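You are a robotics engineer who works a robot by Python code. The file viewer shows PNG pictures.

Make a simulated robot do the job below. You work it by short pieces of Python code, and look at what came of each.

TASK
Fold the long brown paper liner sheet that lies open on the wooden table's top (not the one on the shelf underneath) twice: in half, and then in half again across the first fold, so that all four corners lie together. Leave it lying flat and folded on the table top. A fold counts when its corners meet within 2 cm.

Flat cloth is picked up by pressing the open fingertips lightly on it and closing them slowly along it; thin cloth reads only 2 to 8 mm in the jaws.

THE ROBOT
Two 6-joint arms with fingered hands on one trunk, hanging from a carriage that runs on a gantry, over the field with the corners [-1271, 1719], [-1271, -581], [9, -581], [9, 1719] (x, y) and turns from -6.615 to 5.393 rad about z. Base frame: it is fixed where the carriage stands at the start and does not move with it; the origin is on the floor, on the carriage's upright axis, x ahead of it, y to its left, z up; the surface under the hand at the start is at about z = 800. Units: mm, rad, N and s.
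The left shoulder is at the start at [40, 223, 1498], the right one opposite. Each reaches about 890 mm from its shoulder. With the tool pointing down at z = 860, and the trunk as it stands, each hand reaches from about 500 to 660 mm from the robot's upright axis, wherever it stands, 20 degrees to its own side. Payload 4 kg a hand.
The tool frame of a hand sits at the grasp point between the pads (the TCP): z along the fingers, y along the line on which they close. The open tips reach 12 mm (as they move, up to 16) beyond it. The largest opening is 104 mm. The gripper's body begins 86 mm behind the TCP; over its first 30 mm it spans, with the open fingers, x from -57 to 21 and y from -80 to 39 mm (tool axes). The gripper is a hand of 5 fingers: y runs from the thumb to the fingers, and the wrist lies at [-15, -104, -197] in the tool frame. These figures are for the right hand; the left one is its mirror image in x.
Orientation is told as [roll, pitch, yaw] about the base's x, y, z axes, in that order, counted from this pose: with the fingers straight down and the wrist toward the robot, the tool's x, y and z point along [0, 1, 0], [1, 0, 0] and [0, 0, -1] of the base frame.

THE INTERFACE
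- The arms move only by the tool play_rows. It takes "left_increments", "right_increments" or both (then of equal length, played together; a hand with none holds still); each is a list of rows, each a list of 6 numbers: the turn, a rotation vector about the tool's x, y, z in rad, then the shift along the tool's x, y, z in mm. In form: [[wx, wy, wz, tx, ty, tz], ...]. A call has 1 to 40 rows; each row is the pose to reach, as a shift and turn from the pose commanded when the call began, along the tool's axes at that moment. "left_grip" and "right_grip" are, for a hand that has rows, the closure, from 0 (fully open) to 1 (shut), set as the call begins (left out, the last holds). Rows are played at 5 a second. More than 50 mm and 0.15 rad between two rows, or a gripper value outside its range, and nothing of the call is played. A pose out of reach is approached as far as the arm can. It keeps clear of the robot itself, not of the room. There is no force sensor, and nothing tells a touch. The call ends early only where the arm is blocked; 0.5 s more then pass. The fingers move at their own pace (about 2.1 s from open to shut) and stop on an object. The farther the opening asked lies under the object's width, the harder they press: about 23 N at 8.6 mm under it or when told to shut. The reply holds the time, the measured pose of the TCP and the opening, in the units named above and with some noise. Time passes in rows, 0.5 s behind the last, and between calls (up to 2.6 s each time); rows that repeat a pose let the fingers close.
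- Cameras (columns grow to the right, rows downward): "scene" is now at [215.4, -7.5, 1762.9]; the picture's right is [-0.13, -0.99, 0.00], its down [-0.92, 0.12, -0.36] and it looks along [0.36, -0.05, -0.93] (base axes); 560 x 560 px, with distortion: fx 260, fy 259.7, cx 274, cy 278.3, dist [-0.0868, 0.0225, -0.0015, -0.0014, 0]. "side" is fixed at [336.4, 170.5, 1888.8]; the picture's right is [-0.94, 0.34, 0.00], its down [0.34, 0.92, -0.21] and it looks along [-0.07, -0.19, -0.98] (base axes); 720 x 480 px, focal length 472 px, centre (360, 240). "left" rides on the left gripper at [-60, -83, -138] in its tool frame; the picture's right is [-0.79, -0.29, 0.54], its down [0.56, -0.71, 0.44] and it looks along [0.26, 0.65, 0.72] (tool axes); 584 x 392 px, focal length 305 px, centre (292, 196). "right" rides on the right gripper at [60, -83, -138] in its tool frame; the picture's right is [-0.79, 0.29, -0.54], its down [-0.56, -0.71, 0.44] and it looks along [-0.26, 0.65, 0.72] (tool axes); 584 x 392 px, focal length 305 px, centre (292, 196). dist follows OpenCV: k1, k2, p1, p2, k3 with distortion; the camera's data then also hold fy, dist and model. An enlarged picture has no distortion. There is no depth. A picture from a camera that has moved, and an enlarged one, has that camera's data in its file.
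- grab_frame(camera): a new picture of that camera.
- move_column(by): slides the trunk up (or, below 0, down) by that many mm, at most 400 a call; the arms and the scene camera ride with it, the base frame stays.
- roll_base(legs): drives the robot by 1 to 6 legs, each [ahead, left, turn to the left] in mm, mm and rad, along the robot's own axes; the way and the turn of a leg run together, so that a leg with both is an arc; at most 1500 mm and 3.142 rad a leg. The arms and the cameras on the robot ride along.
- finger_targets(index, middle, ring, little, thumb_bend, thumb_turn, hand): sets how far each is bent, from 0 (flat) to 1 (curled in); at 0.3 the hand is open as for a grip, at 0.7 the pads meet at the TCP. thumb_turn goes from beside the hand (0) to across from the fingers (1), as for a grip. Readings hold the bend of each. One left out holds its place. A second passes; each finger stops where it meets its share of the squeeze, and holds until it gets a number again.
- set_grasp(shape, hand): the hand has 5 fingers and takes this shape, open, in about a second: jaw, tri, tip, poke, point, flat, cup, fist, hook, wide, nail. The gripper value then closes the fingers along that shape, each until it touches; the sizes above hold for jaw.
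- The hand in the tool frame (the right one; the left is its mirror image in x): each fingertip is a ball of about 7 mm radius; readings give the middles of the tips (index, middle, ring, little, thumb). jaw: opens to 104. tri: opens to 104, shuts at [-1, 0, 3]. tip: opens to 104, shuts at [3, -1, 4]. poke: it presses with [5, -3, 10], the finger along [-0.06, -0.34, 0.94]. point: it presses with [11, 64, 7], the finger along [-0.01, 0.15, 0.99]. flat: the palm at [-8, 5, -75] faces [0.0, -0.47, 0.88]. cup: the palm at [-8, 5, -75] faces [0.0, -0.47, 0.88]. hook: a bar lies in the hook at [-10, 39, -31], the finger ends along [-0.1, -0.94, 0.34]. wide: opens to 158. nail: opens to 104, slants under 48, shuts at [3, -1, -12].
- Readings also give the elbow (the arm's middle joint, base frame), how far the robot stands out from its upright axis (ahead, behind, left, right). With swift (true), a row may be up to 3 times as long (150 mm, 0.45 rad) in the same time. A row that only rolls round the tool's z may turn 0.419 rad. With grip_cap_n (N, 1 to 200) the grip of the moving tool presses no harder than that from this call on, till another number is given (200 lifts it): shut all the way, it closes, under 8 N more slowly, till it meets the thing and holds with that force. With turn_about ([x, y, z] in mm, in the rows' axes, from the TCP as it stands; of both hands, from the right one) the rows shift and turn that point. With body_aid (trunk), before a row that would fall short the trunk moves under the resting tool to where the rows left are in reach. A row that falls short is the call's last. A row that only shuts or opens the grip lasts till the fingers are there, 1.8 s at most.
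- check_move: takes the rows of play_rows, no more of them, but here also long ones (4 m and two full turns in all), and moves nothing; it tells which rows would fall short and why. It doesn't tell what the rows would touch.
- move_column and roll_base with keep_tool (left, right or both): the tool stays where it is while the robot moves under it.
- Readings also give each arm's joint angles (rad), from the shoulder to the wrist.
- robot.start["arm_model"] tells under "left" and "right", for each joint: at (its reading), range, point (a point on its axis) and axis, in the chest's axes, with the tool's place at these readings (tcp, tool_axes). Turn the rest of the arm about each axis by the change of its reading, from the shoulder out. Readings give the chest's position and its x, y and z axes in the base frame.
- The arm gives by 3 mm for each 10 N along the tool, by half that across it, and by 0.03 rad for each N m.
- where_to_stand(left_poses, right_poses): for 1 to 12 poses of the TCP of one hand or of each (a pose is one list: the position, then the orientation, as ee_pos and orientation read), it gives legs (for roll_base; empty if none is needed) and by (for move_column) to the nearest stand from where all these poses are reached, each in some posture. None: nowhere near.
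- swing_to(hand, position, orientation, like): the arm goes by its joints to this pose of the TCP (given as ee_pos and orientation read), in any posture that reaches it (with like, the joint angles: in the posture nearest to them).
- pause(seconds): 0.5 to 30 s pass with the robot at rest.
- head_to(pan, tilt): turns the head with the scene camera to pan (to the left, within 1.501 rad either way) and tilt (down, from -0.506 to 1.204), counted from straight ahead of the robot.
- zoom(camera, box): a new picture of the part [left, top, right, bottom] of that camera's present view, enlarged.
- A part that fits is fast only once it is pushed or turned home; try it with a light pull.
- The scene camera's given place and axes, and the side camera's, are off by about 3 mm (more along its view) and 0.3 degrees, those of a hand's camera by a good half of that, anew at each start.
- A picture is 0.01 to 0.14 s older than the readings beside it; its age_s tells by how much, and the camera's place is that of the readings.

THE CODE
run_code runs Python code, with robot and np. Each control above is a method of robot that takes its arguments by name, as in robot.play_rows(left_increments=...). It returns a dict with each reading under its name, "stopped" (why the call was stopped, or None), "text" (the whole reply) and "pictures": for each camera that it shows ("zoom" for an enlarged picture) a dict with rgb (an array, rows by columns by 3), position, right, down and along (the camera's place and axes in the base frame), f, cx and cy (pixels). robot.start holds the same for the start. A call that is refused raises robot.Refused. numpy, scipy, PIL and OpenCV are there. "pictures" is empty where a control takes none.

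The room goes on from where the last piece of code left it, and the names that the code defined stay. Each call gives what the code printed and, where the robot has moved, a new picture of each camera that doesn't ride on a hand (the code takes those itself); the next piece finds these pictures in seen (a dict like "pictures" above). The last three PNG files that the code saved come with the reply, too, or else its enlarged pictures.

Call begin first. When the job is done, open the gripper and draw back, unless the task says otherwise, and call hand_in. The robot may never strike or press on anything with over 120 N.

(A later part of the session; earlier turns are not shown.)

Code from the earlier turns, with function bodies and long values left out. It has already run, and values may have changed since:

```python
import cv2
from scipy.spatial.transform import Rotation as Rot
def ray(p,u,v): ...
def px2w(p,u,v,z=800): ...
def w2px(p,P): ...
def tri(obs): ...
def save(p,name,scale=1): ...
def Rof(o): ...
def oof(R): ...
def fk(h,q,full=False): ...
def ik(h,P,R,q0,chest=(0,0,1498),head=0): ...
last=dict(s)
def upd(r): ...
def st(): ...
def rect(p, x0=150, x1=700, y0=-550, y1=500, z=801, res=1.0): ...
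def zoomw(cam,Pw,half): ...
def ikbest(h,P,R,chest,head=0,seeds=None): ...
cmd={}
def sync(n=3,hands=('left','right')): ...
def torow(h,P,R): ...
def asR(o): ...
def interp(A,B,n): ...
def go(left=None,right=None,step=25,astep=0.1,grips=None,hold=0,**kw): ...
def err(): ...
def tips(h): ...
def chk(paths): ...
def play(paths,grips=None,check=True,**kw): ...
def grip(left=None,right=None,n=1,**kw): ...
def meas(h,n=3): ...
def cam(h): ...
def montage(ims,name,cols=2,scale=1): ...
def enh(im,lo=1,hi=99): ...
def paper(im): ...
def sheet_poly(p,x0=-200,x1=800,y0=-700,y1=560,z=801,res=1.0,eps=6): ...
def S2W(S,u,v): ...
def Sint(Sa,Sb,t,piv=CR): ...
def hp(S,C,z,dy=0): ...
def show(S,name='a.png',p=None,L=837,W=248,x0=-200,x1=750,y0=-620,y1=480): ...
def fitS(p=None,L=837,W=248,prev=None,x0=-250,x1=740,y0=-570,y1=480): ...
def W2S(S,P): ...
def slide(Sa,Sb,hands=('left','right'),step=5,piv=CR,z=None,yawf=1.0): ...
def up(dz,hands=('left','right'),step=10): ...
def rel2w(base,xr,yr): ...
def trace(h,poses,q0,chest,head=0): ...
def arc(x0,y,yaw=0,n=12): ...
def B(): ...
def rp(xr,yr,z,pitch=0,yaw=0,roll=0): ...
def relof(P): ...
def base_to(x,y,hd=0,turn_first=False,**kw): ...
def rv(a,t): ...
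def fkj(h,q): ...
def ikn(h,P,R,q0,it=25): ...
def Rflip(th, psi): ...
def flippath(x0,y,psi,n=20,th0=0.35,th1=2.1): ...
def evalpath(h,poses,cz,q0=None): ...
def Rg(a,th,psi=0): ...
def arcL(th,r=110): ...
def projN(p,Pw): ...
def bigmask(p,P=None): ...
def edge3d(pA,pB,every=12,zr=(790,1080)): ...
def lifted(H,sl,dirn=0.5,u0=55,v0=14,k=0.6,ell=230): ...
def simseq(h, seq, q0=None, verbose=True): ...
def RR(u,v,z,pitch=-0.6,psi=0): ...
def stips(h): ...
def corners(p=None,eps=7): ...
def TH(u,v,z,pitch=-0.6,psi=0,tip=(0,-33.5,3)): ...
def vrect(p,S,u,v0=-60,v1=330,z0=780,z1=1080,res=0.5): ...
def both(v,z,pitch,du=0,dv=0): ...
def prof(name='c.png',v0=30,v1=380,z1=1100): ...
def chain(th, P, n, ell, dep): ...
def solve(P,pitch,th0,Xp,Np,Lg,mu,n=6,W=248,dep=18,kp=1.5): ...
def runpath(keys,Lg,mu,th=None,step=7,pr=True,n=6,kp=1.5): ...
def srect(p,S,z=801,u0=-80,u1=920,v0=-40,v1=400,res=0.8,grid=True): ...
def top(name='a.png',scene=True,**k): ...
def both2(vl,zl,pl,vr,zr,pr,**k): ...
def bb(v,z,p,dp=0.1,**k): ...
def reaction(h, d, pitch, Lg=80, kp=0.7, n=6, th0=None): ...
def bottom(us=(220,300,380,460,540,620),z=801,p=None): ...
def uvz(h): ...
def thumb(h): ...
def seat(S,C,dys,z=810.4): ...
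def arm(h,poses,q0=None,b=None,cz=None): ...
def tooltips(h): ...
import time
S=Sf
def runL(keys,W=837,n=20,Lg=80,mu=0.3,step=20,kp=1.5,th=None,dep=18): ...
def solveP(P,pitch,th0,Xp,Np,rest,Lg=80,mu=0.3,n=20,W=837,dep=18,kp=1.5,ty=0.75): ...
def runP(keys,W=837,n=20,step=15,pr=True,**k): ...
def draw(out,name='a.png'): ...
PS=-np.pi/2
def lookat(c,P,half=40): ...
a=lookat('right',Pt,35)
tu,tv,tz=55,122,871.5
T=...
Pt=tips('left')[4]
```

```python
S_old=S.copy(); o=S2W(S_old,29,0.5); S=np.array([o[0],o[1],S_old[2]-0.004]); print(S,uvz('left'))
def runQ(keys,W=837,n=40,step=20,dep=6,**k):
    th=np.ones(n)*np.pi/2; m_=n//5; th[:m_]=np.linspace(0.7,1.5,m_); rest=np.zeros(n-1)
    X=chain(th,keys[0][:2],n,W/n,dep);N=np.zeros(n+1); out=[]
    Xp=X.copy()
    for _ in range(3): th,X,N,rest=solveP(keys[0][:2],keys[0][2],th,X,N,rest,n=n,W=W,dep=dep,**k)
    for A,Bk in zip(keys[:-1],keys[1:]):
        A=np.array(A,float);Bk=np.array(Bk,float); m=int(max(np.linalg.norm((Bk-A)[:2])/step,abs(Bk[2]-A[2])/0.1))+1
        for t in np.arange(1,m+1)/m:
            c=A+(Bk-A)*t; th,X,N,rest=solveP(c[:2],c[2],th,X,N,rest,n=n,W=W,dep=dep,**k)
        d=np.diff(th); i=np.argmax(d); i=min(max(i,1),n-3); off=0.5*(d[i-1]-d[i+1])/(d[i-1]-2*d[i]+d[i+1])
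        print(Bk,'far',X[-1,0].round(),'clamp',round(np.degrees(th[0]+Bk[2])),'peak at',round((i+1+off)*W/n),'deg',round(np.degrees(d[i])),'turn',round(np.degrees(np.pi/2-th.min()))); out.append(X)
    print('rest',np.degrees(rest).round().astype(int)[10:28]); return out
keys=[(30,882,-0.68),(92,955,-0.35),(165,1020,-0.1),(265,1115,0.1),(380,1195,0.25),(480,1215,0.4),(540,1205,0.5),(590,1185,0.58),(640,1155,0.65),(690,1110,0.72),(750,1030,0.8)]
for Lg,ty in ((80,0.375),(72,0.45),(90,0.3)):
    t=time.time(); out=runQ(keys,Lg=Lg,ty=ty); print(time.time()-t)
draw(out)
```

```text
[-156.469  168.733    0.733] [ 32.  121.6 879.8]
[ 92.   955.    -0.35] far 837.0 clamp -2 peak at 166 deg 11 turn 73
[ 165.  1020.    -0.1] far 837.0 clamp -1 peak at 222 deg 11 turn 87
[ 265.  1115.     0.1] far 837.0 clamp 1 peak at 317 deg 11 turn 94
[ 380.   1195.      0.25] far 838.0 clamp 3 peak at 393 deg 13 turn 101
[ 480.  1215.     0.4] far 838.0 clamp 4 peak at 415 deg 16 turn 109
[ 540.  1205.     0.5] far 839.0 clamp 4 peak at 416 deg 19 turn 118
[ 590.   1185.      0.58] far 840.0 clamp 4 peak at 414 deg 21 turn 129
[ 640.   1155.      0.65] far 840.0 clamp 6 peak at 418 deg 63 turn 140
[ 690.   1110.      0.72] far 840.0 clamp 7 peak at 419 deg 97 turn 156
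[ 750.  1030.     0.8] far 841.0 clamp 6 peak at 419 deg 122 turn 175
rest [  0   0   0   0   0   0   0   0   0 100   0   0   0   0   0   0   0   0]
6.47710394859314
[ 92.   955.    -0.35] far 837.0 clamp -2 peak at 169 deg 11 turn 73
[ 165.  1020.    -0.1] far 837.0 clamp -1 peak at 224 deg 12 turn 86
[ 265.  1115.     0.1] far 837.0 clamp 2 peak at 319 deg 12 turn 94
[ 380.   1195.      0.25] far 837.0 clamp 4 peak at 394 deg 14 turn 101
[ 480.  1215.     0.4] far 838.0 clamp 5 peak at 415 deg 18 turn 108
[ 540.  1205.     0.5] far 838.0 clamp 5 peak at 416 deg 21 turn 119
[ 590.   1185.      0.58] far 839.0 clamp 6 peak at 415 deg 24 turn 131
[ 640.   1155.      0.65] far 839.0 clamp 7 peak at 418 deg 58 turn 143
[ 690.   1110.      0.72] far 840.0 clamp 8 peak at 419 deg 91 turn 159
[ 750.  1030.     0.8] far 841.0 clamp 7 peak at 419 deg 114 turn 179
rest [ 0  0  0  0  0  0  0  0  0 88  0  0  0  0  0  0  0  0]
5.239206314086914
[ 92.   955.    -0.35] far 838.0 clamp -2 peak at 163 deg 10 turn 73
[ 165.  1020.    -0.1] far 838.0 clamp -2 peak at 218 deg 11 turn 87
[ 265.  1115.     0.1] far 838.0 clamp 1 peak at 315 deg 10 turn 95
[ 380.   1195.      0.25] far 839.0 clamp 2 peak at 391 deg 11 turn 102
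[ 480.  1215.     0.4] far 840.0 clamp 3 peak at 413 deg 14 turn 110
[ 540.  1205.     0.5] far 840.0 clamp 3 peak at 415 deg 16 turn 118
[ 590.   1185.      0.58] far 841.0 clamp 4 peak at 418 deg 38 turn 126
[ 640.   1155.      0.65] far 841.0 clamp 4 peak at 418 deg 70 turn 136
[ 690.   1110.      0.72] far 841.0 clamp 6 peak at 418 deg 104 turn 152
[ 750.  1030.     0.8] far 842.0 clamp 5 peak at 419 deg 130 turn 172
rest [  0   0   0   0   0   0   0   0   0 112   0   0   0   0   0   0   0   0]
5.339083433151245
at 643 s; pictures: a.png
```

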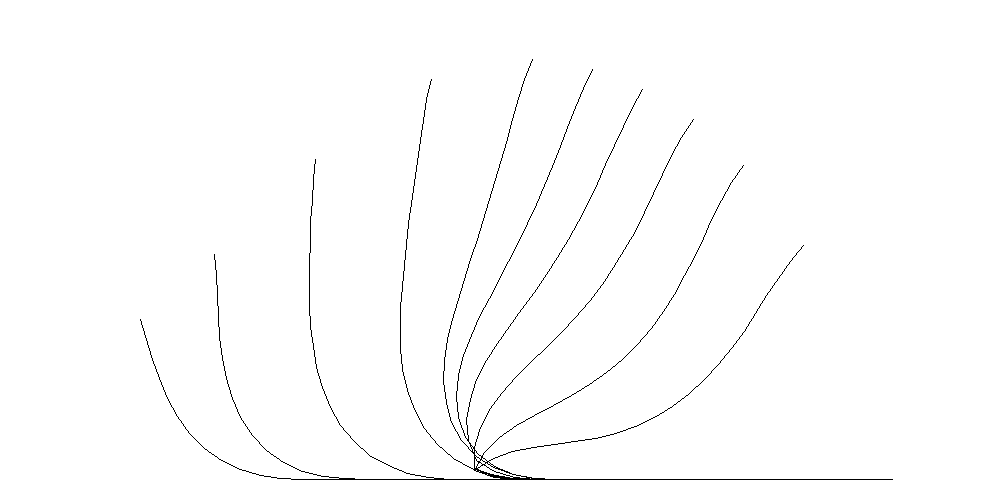

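```python
go(right=rp(480,-280,1000,-0.3,0),step=30)
VP=121.6
def KP(u,z,p): return RR(u,VP,z,p,PS)
def bk(u,**k):
    t=S2W(S,u,VP-250); r=base_to(t[0],t[1],S[2]+PS,keep_tool='left',**k); print('base',r['stopped'],np.round(W2S(S,B()[:2])),uvz('left'))
def ck(z):
    r=upd(robot.move_column(by=float(z-last['chest position'][2]),keep_tool='left')); sync(); print('col',r['stopped'],last['chest position'][2],uvz('left'))
go(left=KP(60,920,-0.52),step=10,astep=0.05)
bk(-520)
go(left=KP(92,955,-0.35),step=10,astep=0.05)
ck(1420)
bk(-330)
st()
top('b.png')
```

```text
base None [-520. -128.] [ 61.6 121.  920.1]
col None 1418.8 [ 91.8 120.9 953.6]
base None [-332. -126.] [ 89.8 123.4 955.3]
left [-4.6, 184.5, 955.3] [0.001, -0.347, -0.838] w 0.0 q [-0.356, -0.093, 0.0, 2.1, -0.026, -0.75, -0.073]
right [-359.8, -213.3, 1223.2] [0.002, -0.299, -0.838] w 98.4 q [0.319, 0.077, 0.0, 2.447, 0.063, -1.822, 0.063]
base [-472.2, 330.7, -0.836] chest [-473.0, 329.4, 1419.4] t 664.4
at 664 s; pictures: scene, side, b.png
```

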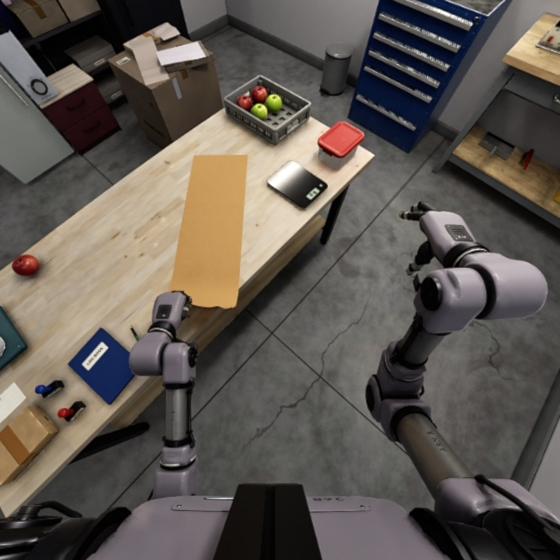

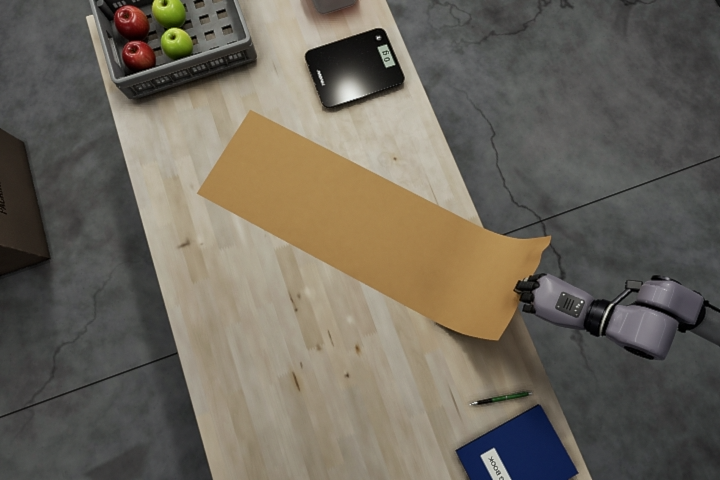

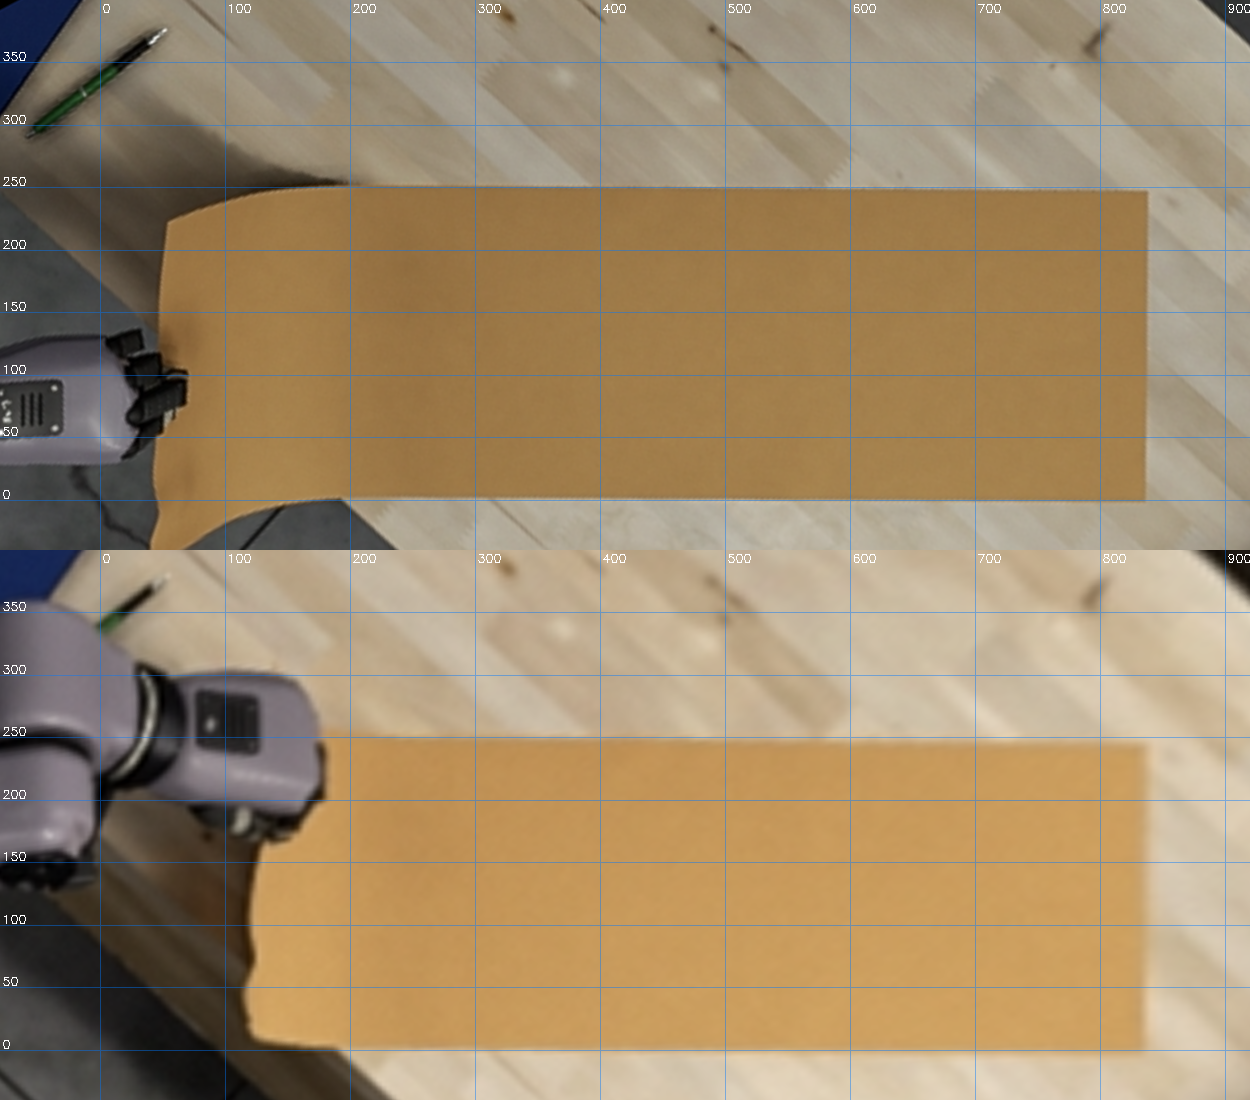

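```python
go(left=KP(165,1020,-0.1),step=12,astep=0.05)
ck(1560)
go(left=KP(265,1115,0.1),step=12,astep=0.05)
ck(1620)
bk(-150)
go(left=KP(380,1195,0.25),step=12,astep=0.05,hold=2)
st(); print(tooltips('left')[[0,1,4]])
top('b.png')
```

```text
col None 1557.3 [ 164.4  120.9 1020.7]
col None 1619.8 [ 265.5  122.  1114.7]
base None [-147. -128.] [ 268.8  122.3 1115.4]
left [187.3, -32.9, 1195.2] [0.0, 0.252, -0.838] w 0.0 q [0.342, -0.056, 0.0, 1.672, -0.054, -1.618, -0.007]
right [-240.1, -352.0, 1426.7] [0.001, -0.299, -0.84] w 98.4 q [0.328, 0.079, 0.0, 2.449, 0.065, -1.831, 0.065]
base [-350.1, 192.4, -0.84] chest [-351.1, 190.5, 1619.6] t 686.2
[[-6.8  5.9  4.7]
 [10.2  1.8  6. ]
 [-0.1 -7.4  4. ]]
at 687 s; pictures: scene, side, b.png
```

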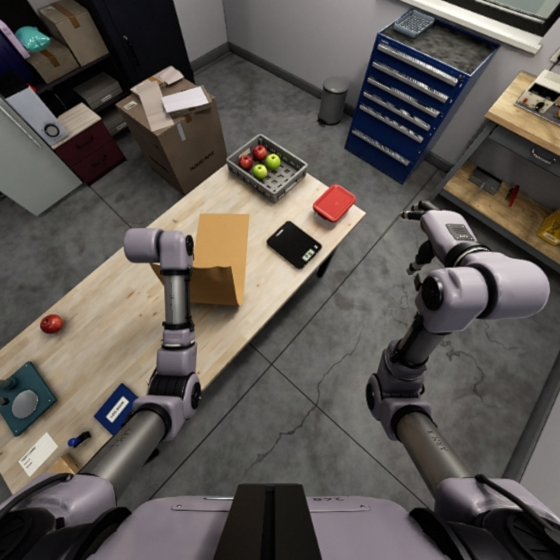

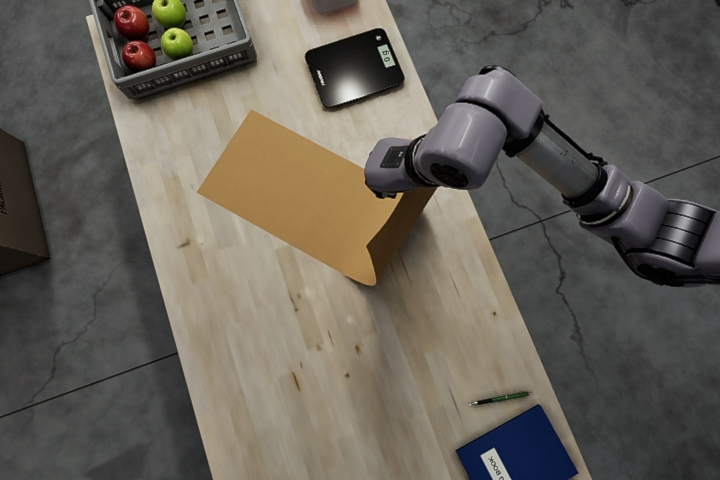

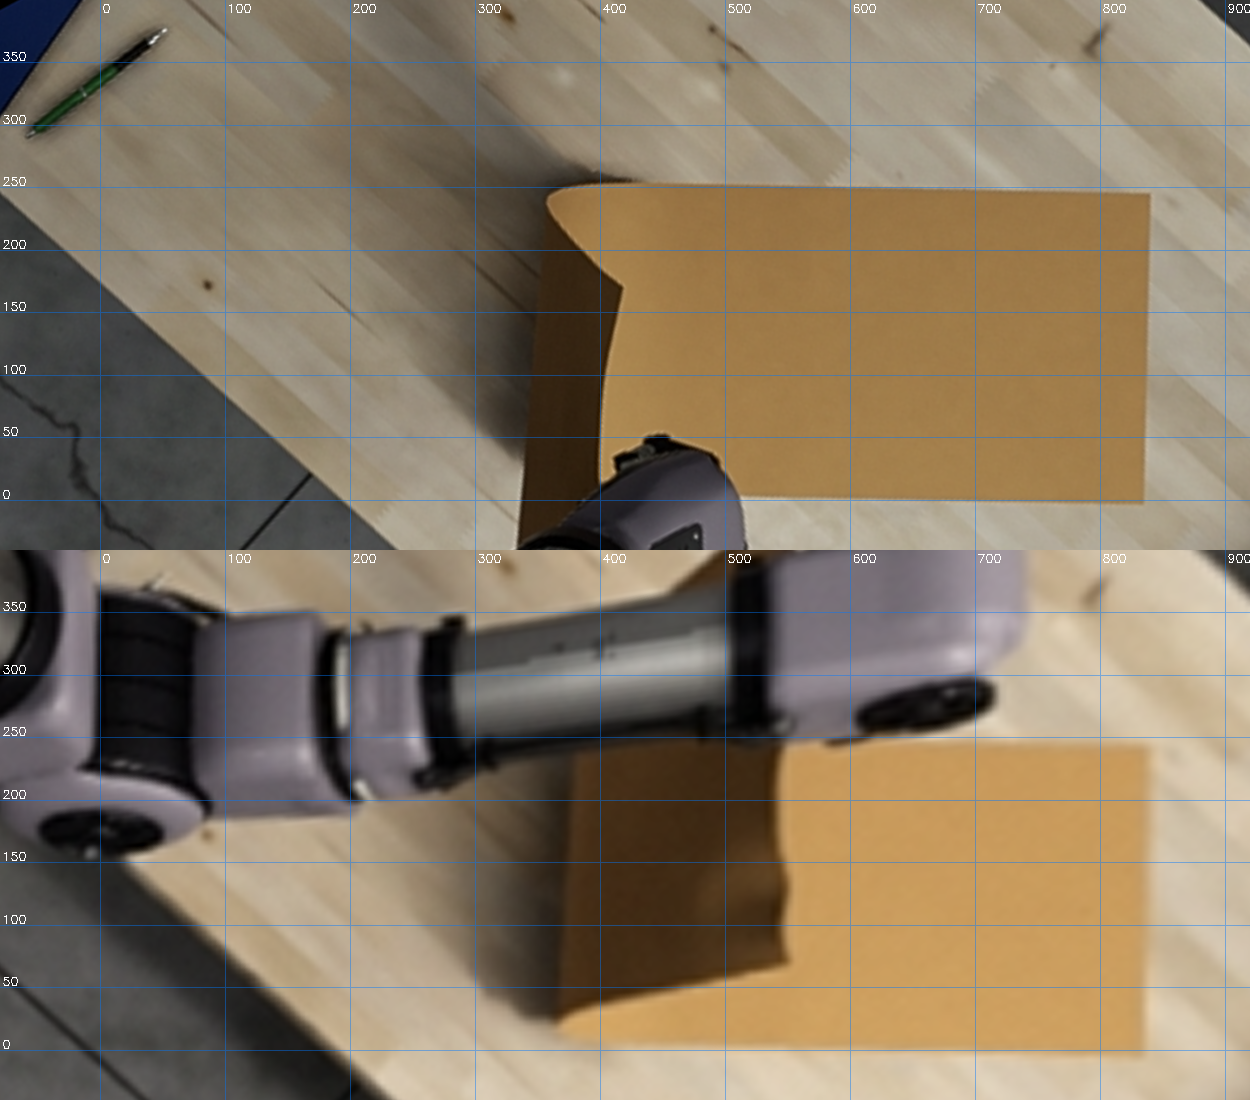

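```python
S_old=S.copy(); o=S2W(S_old,-1.8,12.9); S=np.array([o[0],o[1],S_old[2]-0.019]); print(S,uvz('left'))
VP=123.0; YW=0.07
def KP(u,z,p): return RR(u,VP,z,p,PS+YW)
go(left=KP(420,1205,0.31),step=10,astep=0.04)
bk(10)
go(left=KP(480,1215,0.4),step=10,astep=0.05,hold=2)
st()
top('b.png',u0=200)
montage([cam('side'),cam('left')],'a.png')
```

```text
[-148.084  178.7      0.714] [ 379.7  115.9 1195. ]
base None [   6. -129.] [ 418.4  123.5 1204.2]
left [258.9, -103.7, 1214.4] [0.0, 0.395, -0.783] w 0.0 q [0.307, -0.068, 0.0, 1.813, -0.093, -1.868, 0.044]
right [-139.7, -458.0, 1426.1] [0.001, -0.298, -0.858] w 98.4 q [0.328, 0.079, 0.0, 2.449, 0.065, -1.831, 0.065]
base [-242.1, 89.6, -0.856] chest [-241.2, 87.6, 1619.4] t 695.9
at 697 s; pictures: scene, side, b.png, a.png
```

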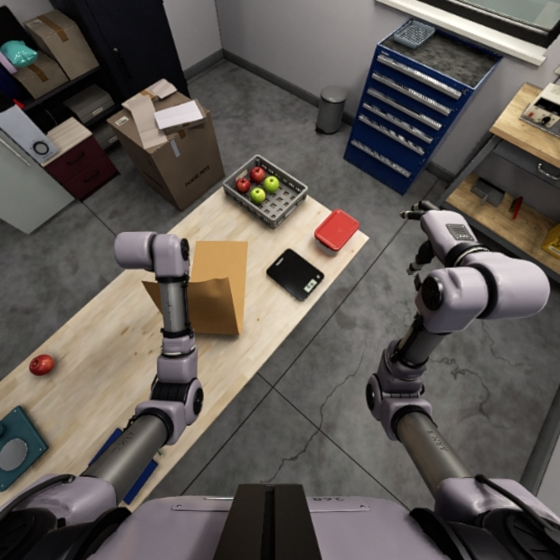

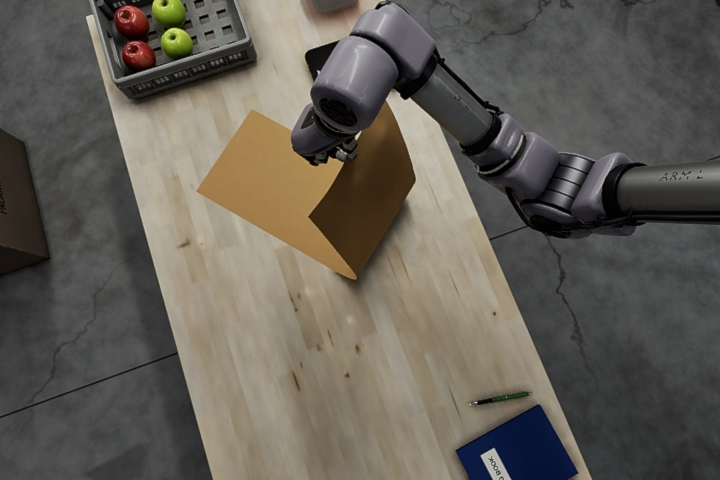

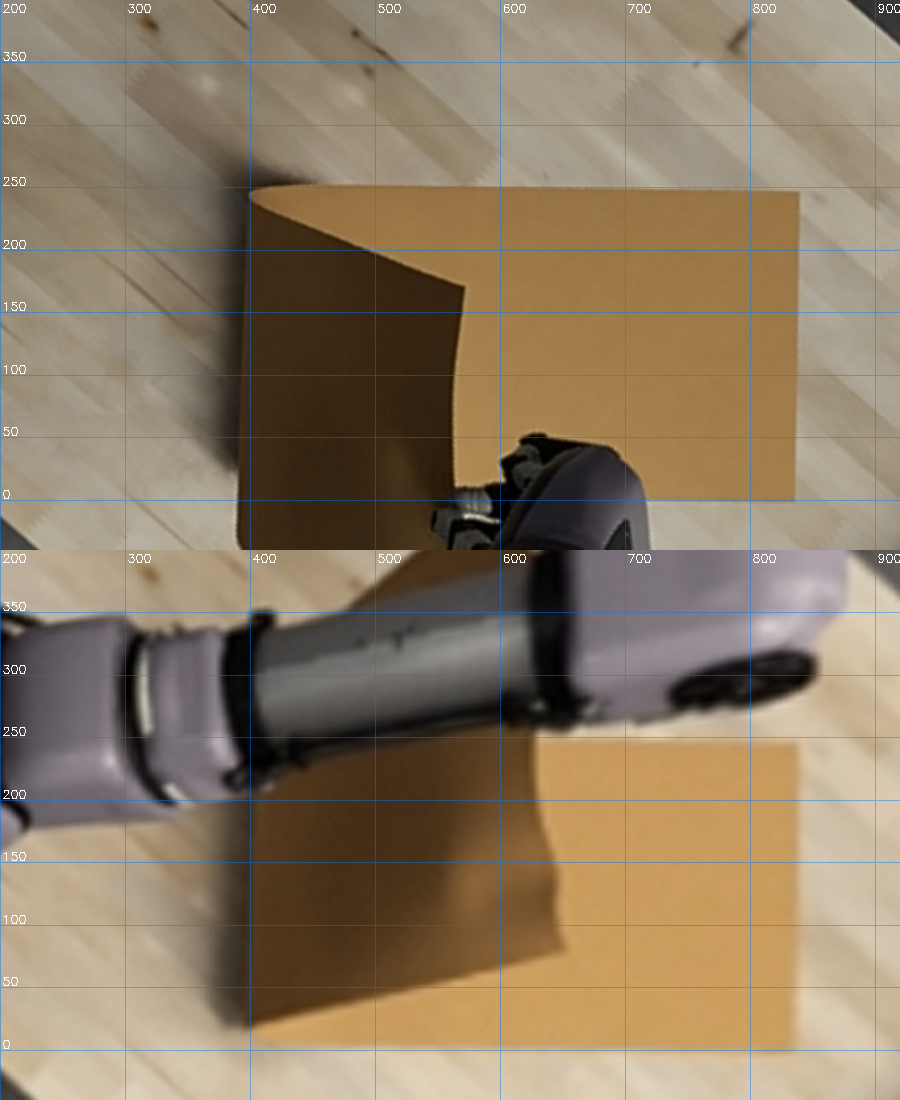

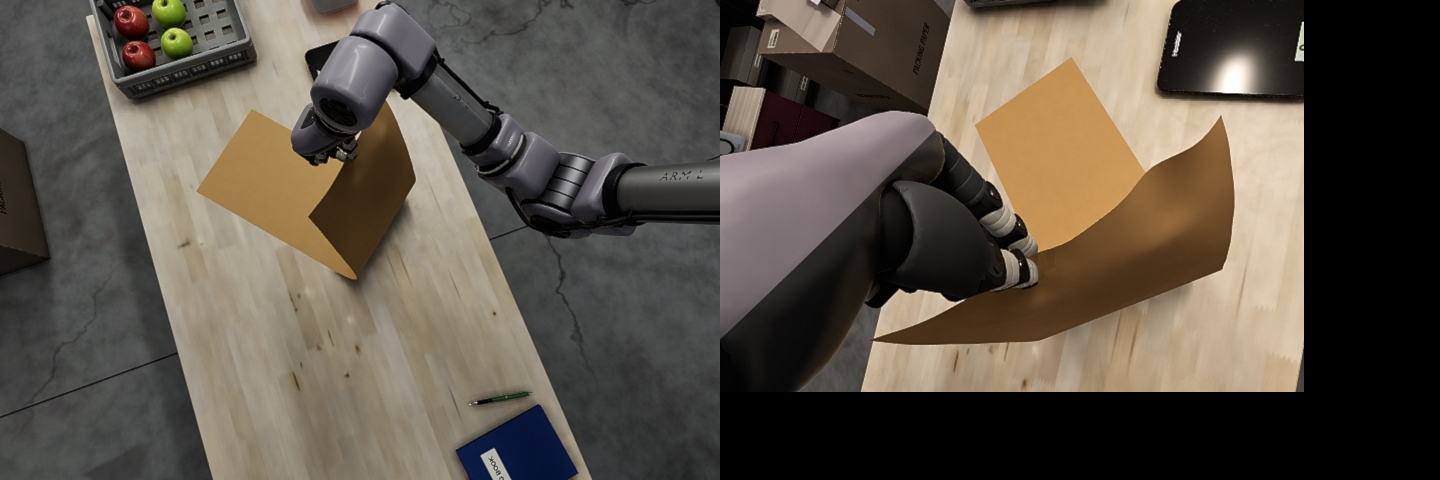

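```python
S_old=S.copy(); o=S2W(S_old,-0.5,7.0); S=np.array([o[0],o[1],S_old[2]-0.009]); print(S,uvz('left'))
VP=126.0; YW=0.11
go(left=KP(540,1205,0.5),step=8,astep=0.04,hold=1)
go(right=rp(470,-220,1200,-0.25,0.6),step=30)
go(right=rp(450,-170,1010,-0.3,1.2),step=25,hold=2)
pr=cam('right')
def profv(p,v,u0=340,u1=880,z0=780,z1=1240,res=0.6):
    us=np.arange(u0,u1,res); zs=np.arange(z1,z0,-res)
    Z,U=np.meshgrid(zs,us,indexing='ij'); a=S[2]
    X=S[0]+U*np.sin(a)+v*np.cos(a); Y=S[1]-U*np.cos(a)+v*np.sin(a)
    uv=projN(p,np.stack([X,Y,Z],-1)).astype(np.float32)
    im=np.ascontiguousarray(cv2.remap(p['rgb'],uv[...,0],uv[...,1],cv2.INTER_CUBIC)); ov=im.copy()
    for uu in range(int(np.ceil(u0/50))*50,int(u1),50):
        c=int((uu-u0)/res); cv2.line(ov,(c,0),(c,im.shape[0]),(0,120,255),1); [cv2.putText(i,str(uu),(c+2,12),0,0.4,(255,255,255),1) for i in (im,ov)]
    for zz in range(800,int(z1),50 if z1-z0>150 else 20):
        r_=int((z1-zz)/res); cv2.line(ov,(0,r_),(im.shape[1],r_),(0,120,255),1); [cv2.putText(i,str(zz),(2,r_-2),0,0.4,(255,255,255),1) for i in (im,ov)]
    return cv2.addWeighted(im,0.6,ov,0.4,0)
montage([pr,profv(pr,0)],'a.png'); top('b.png',u0=200,scene=False)
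```

```text
[-143.12   183.661    0.705] [ 479.4  120.3 1215. ]
at 704 s; pictures: scene, side, a.png, b.png
```

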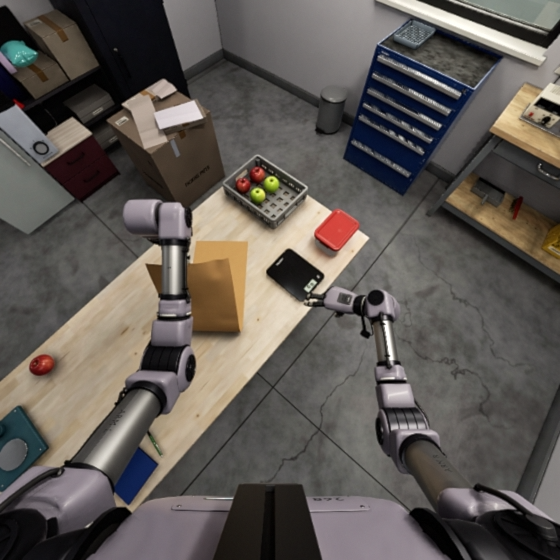

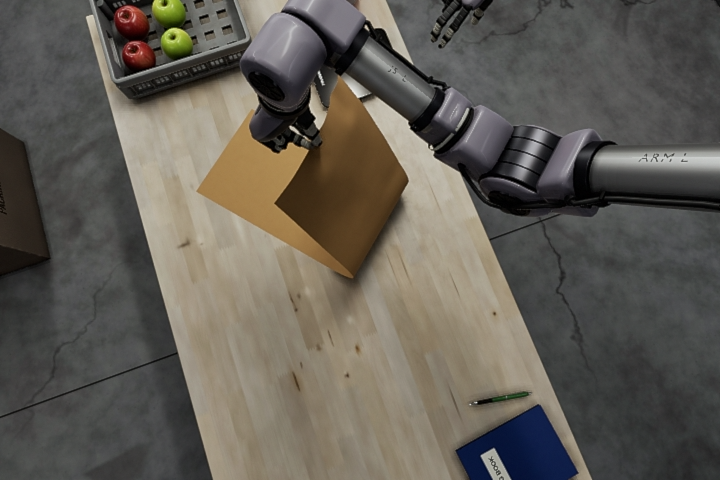

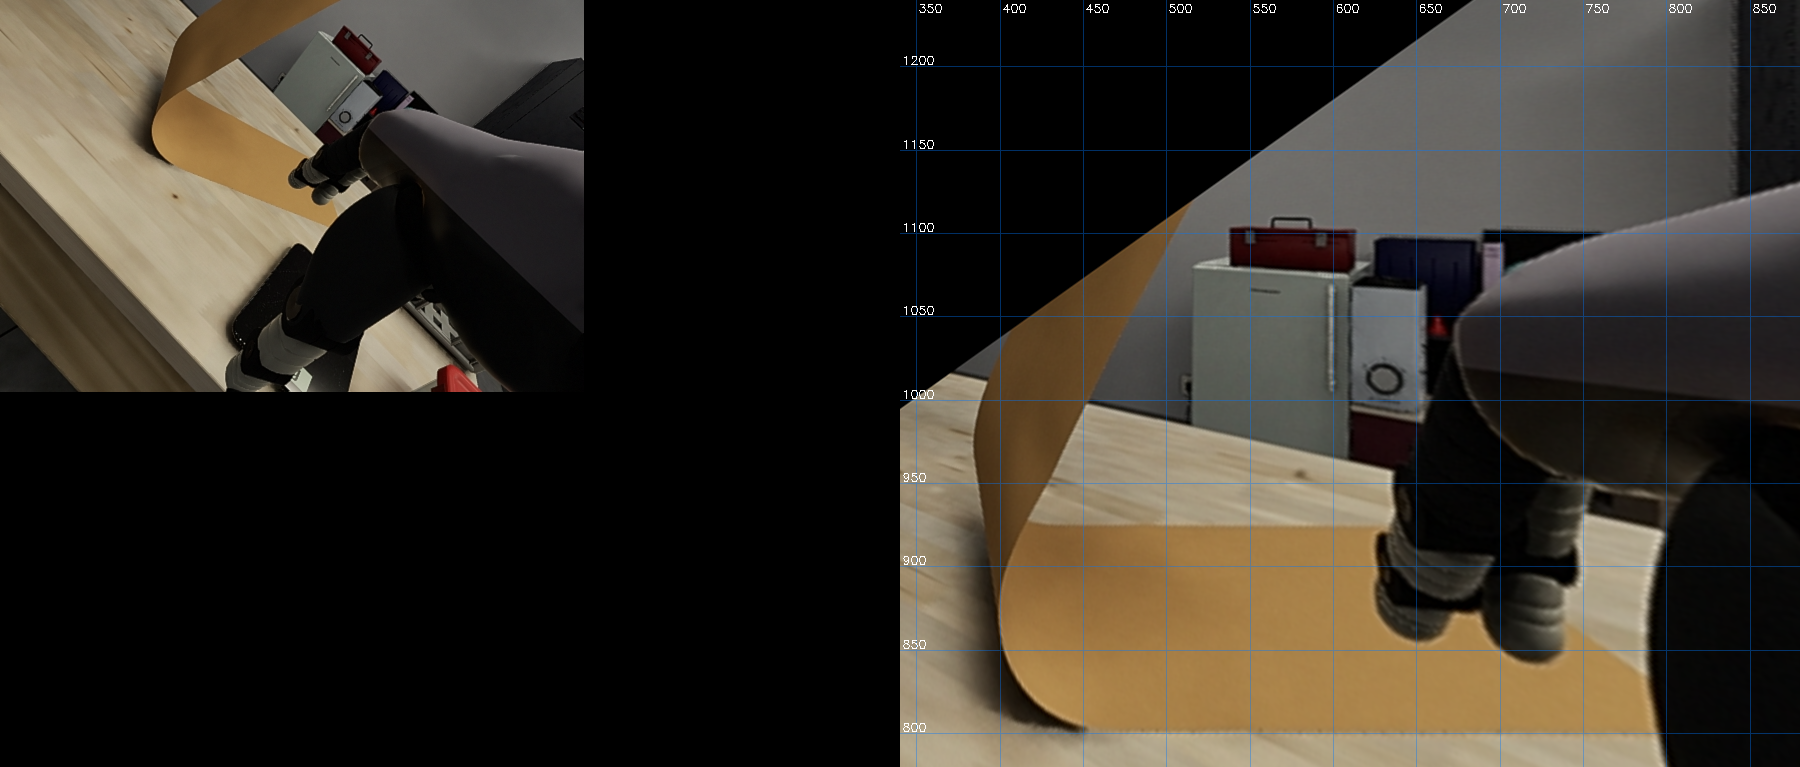

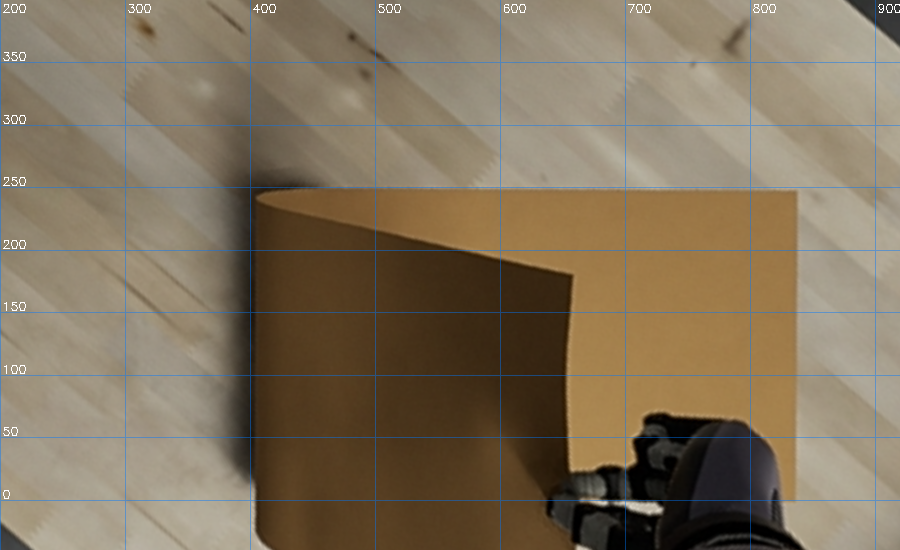

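```python
def modelat(keys,**k):
    import io,contextlib
    with contextlib.redirect_stdout(io.StringIO()): out=runQ(keys,**k)
    return out
M80=modelat(keys,Lg=80,ty=0.6)
def overlay(im,X,u0,z1,res,col=(0,255,0)):
    for i,(u,z) in enumerate(X): cv2.circle(im,(int((u-u0)/res),int((z1-z)/res)),4 if i==len(X)//2 else 2,(255,0,0) if i==len(X)//2 else col,-1)
    return im
pz=zoomw('right',np.r_[S2W(S,440,0),860],55)
im=profv(pz,0,u0=370,u1=530,z0=785,z1=960,res=0.22)
save(overlay(im,M80[5],370,960,0.22),'a.png'); print(M80[5][[0,15,17,19,20,21,22,23,40]])
```

```text
[[ 542.484 1210.462]
 [ 419.271  922.41 ]
 [ 408.53   882.076]
 [ 414.735  841.058]
 [ 426.406  823.69 ]
 [ 443.003  810.947]
 [ 462.607  803.629]
 [ 483.355  800.913]
 [ 839.078  800.972]]
at 704 s; pictures: a.png
```

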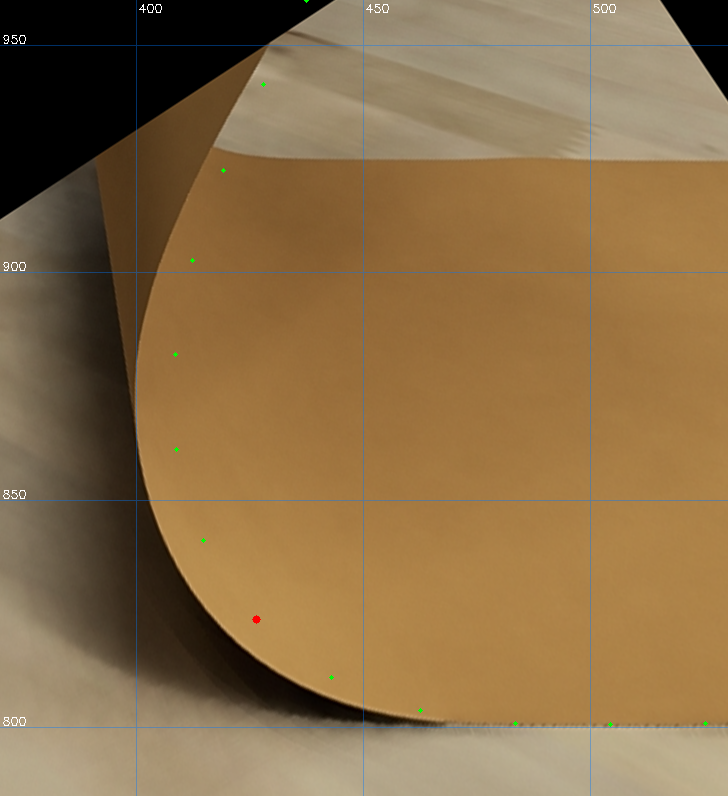

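```python
def prof2(name=None,u0=370,u1=560,z1=940,res=0.33):
    pz=zoomw('right',np.r_[S2W(S,450,0),850],62)
    return profv(pz,0,u0=u0,u1=u1,z0=785,z1=z1,res=res)
RC=cmd['right']; print(uvz('right'))
go(left=KP(592.5,1190.5,0.56),step=8,astep=0.04,hold=2)
i1=prof2()
bk(130)
go(right=RC,step=20)
go(left=KP(643,1160,0.65),step=8,astep=0.04,hold=2)
i2=prof2()
montage([i1,i2],'a.png'); top('b.png',u0=200,scene=False); st()
```

```text
[ 459.2 -301.8 1010. ]
base None [ 129. -122.] [ 591.4  126.8 1191.5]
left [368.6, -221.7, 1160.3] [0.001, 0.647, -0.757] w 0.0 q [0.522, -0.037, 0.0, 1.288, -0.035, -1.813, 0.113]
right [-75.6, -362.0, 1009.7] [-0.001, -0.299, 0.346] w 98.4 q [-0.243, 0.211, 0.0, 1.691, 1.15, -1.183, -1.442]
base [-152.7, 6.2, -0.862] chest [-153.3, 2.6, 1620.1] t 714.4
at 715 s; pictures: scene, side, a.png, b.png
```

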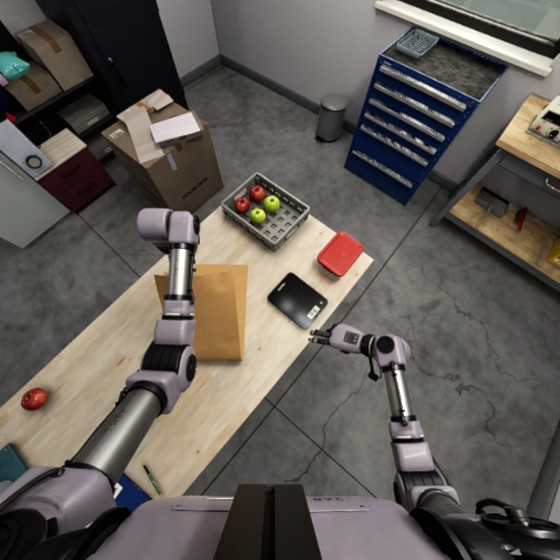

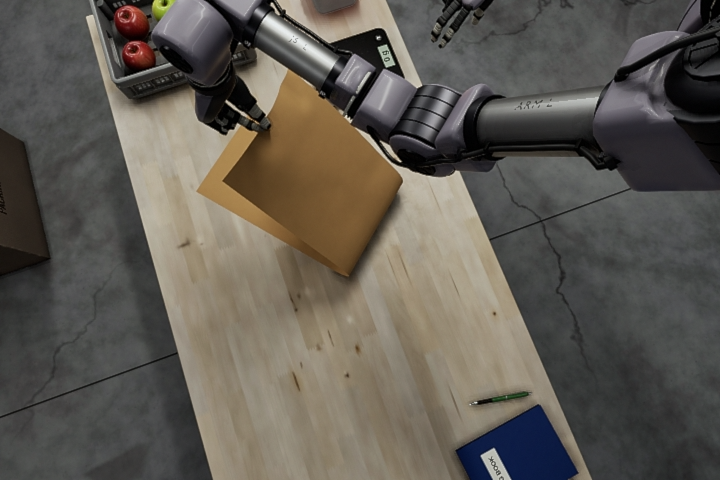

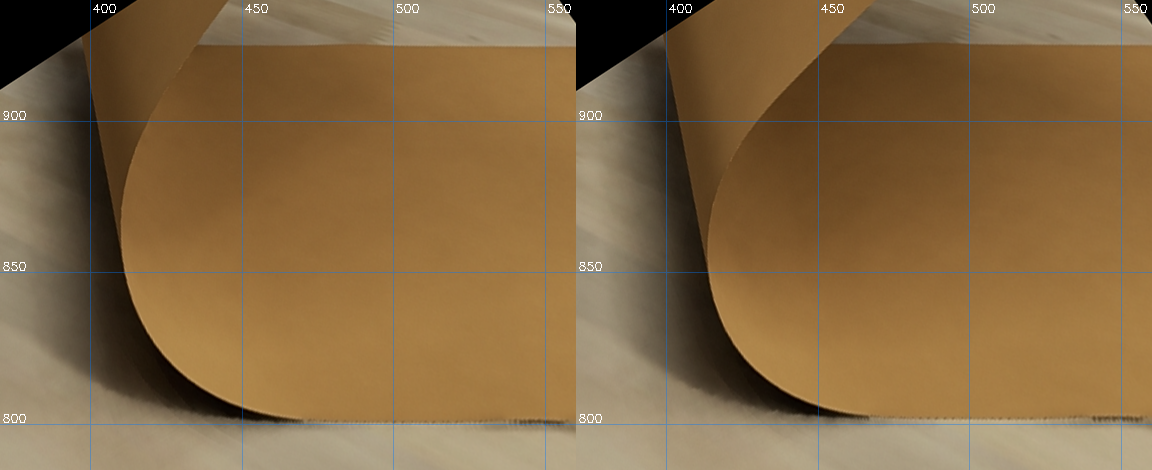

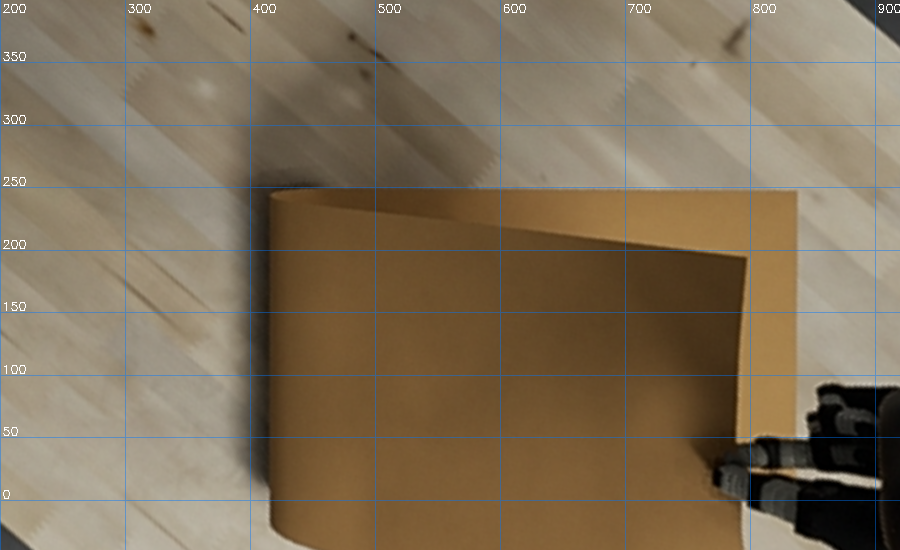

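```python
bk(265)
ck(1570)
go(right=(np.r_[S2W(S,600,-290),985],Rot.from_euler('z',S[2]+PS+1.5).as_matrix()@Rof([0,-0.3,0])),step=20,hold=1)
go(left=KP(694,1114.5,0.72),step=8,astep=0.04,hold=2)
i1=prof2()
go(left=KP(755,1033.5,0.8),step=8,astep=0.04,hold=2)
i2=prof2()
montage([i1,i2,cam('right')],'a.png'); top('b.png',u0=200,scene=False); st()
```

```text
base None [ 262. -124.] [ 640.1  127.5 1160.1]
col None 1614.1 [ 640.   127.5 1160.1]
left [442.2, -310.8, 1032.0] [-0.002, 0.797, -0.755] w 0.0 q [0.616, -0.019, 0.0, 0.709, 0.003, -1.475, 0.12]
right [24.6, -461.2, 986.5] [0.003, -0.3, 0.634] w 98.4 q [-0.07, 0.157, 0.0, 1.478, 1.117, -1.433, -1.667]
base [-67.6, -96.5, -0.864] chest [-67.1, -101.2, 1614.1] t 729.3
at 730 s; pictures: scene, side, a.png, b.png
```

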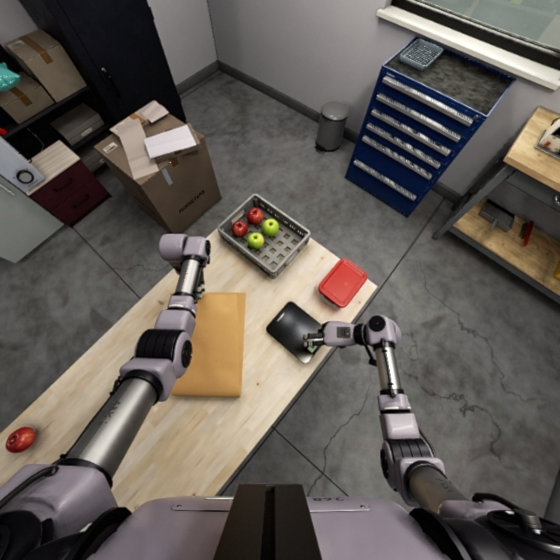

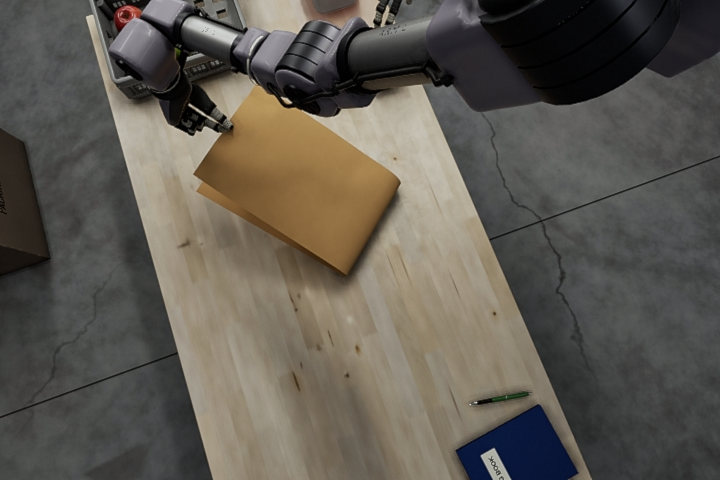

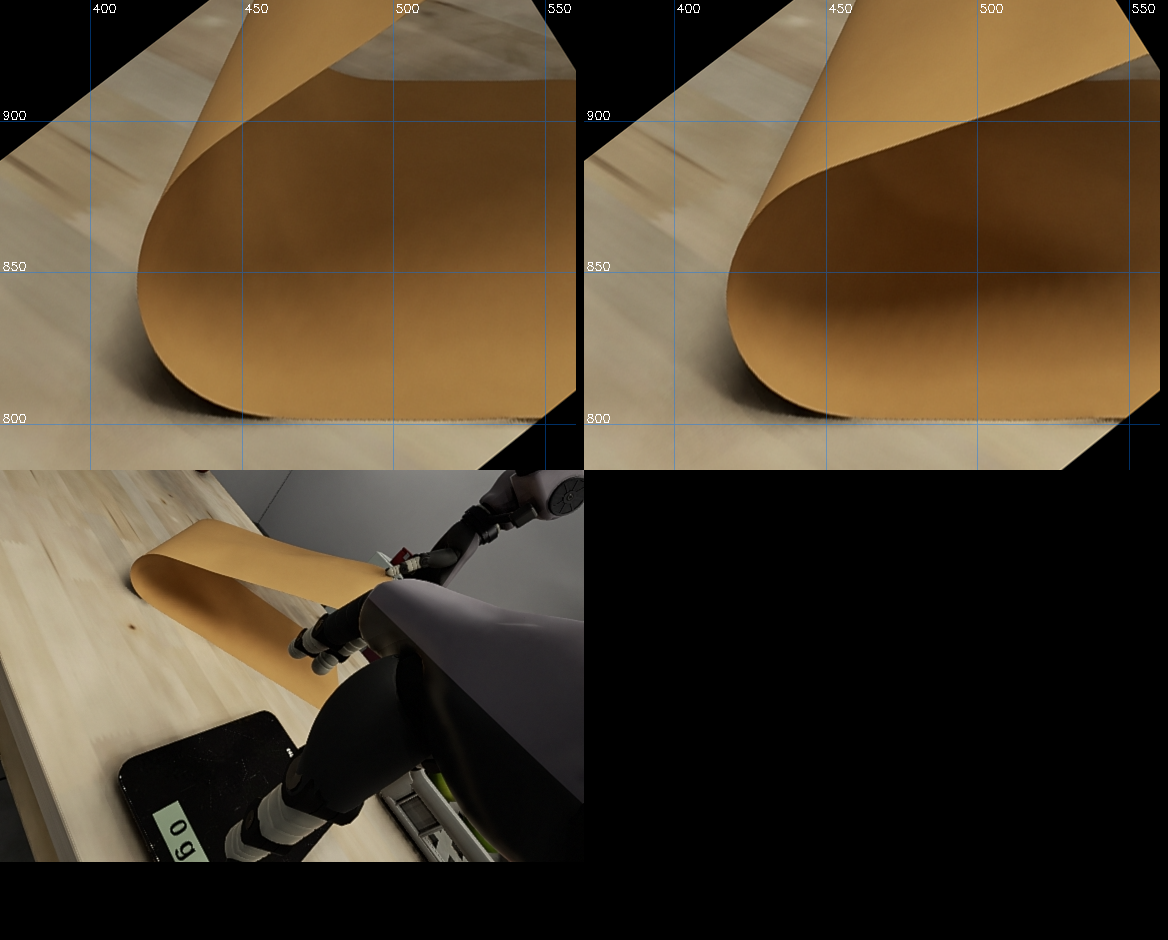

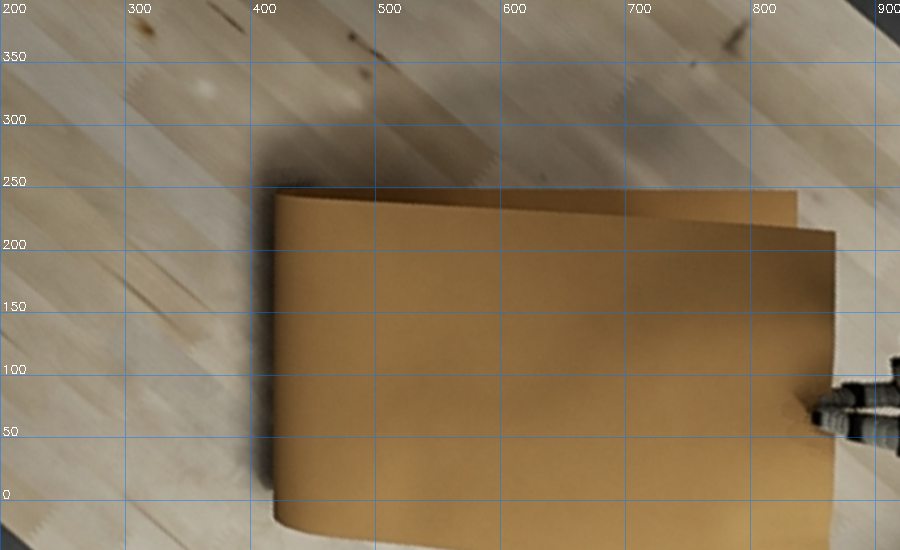

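```python
go(right=rp(400,-230,1180,-0.3,1.0),step=25)
bk(355)
ck(1540)
go(left=KP(788,955,0.8),step=8,astep=0.04)
ck(1460)
go(left=KP(810,885,0.8),step=8,astep=0.04,hold=2)
st(); print(stips('right'))
top('b.png',u0=200); montage([cam('right'),cam('left')],'a.png')
```

```text
base None [ 356. -127.] [ 754.2  126.1 1032.7]
col None 1540.5 [ 754.9  126.9 1033. ]
col None 1460.6 [788.5 126.3 954.7]
left [476.4, -351.9, 885.5] [-0.002, 0.797, -0.755] w 0.0 q [0.436, -0.021, 0.0, 1.028, -0.002, -1.614, 0.12]
right [77.5, -620.3, 1025.6] [0.001, -0.3, 0.135] w 98.4 q [-0.22, 0.506, 0.0, 2.138, 1.152, -1.134, -0.782]
base [-8.8, -169.8, -0.868] chest [-9.1, -171.3, 1460.6] t 748.1
[[777.0, -300.0, 1040.0], [795.0, -310.0, 1040.0], [764.0, -386.0, 1076.0], [776.0, -399.0, 1082.0], [725.0, -400.0, 1006.0]]
at 749 s; pictures: scene, side, b.png, a.png
```

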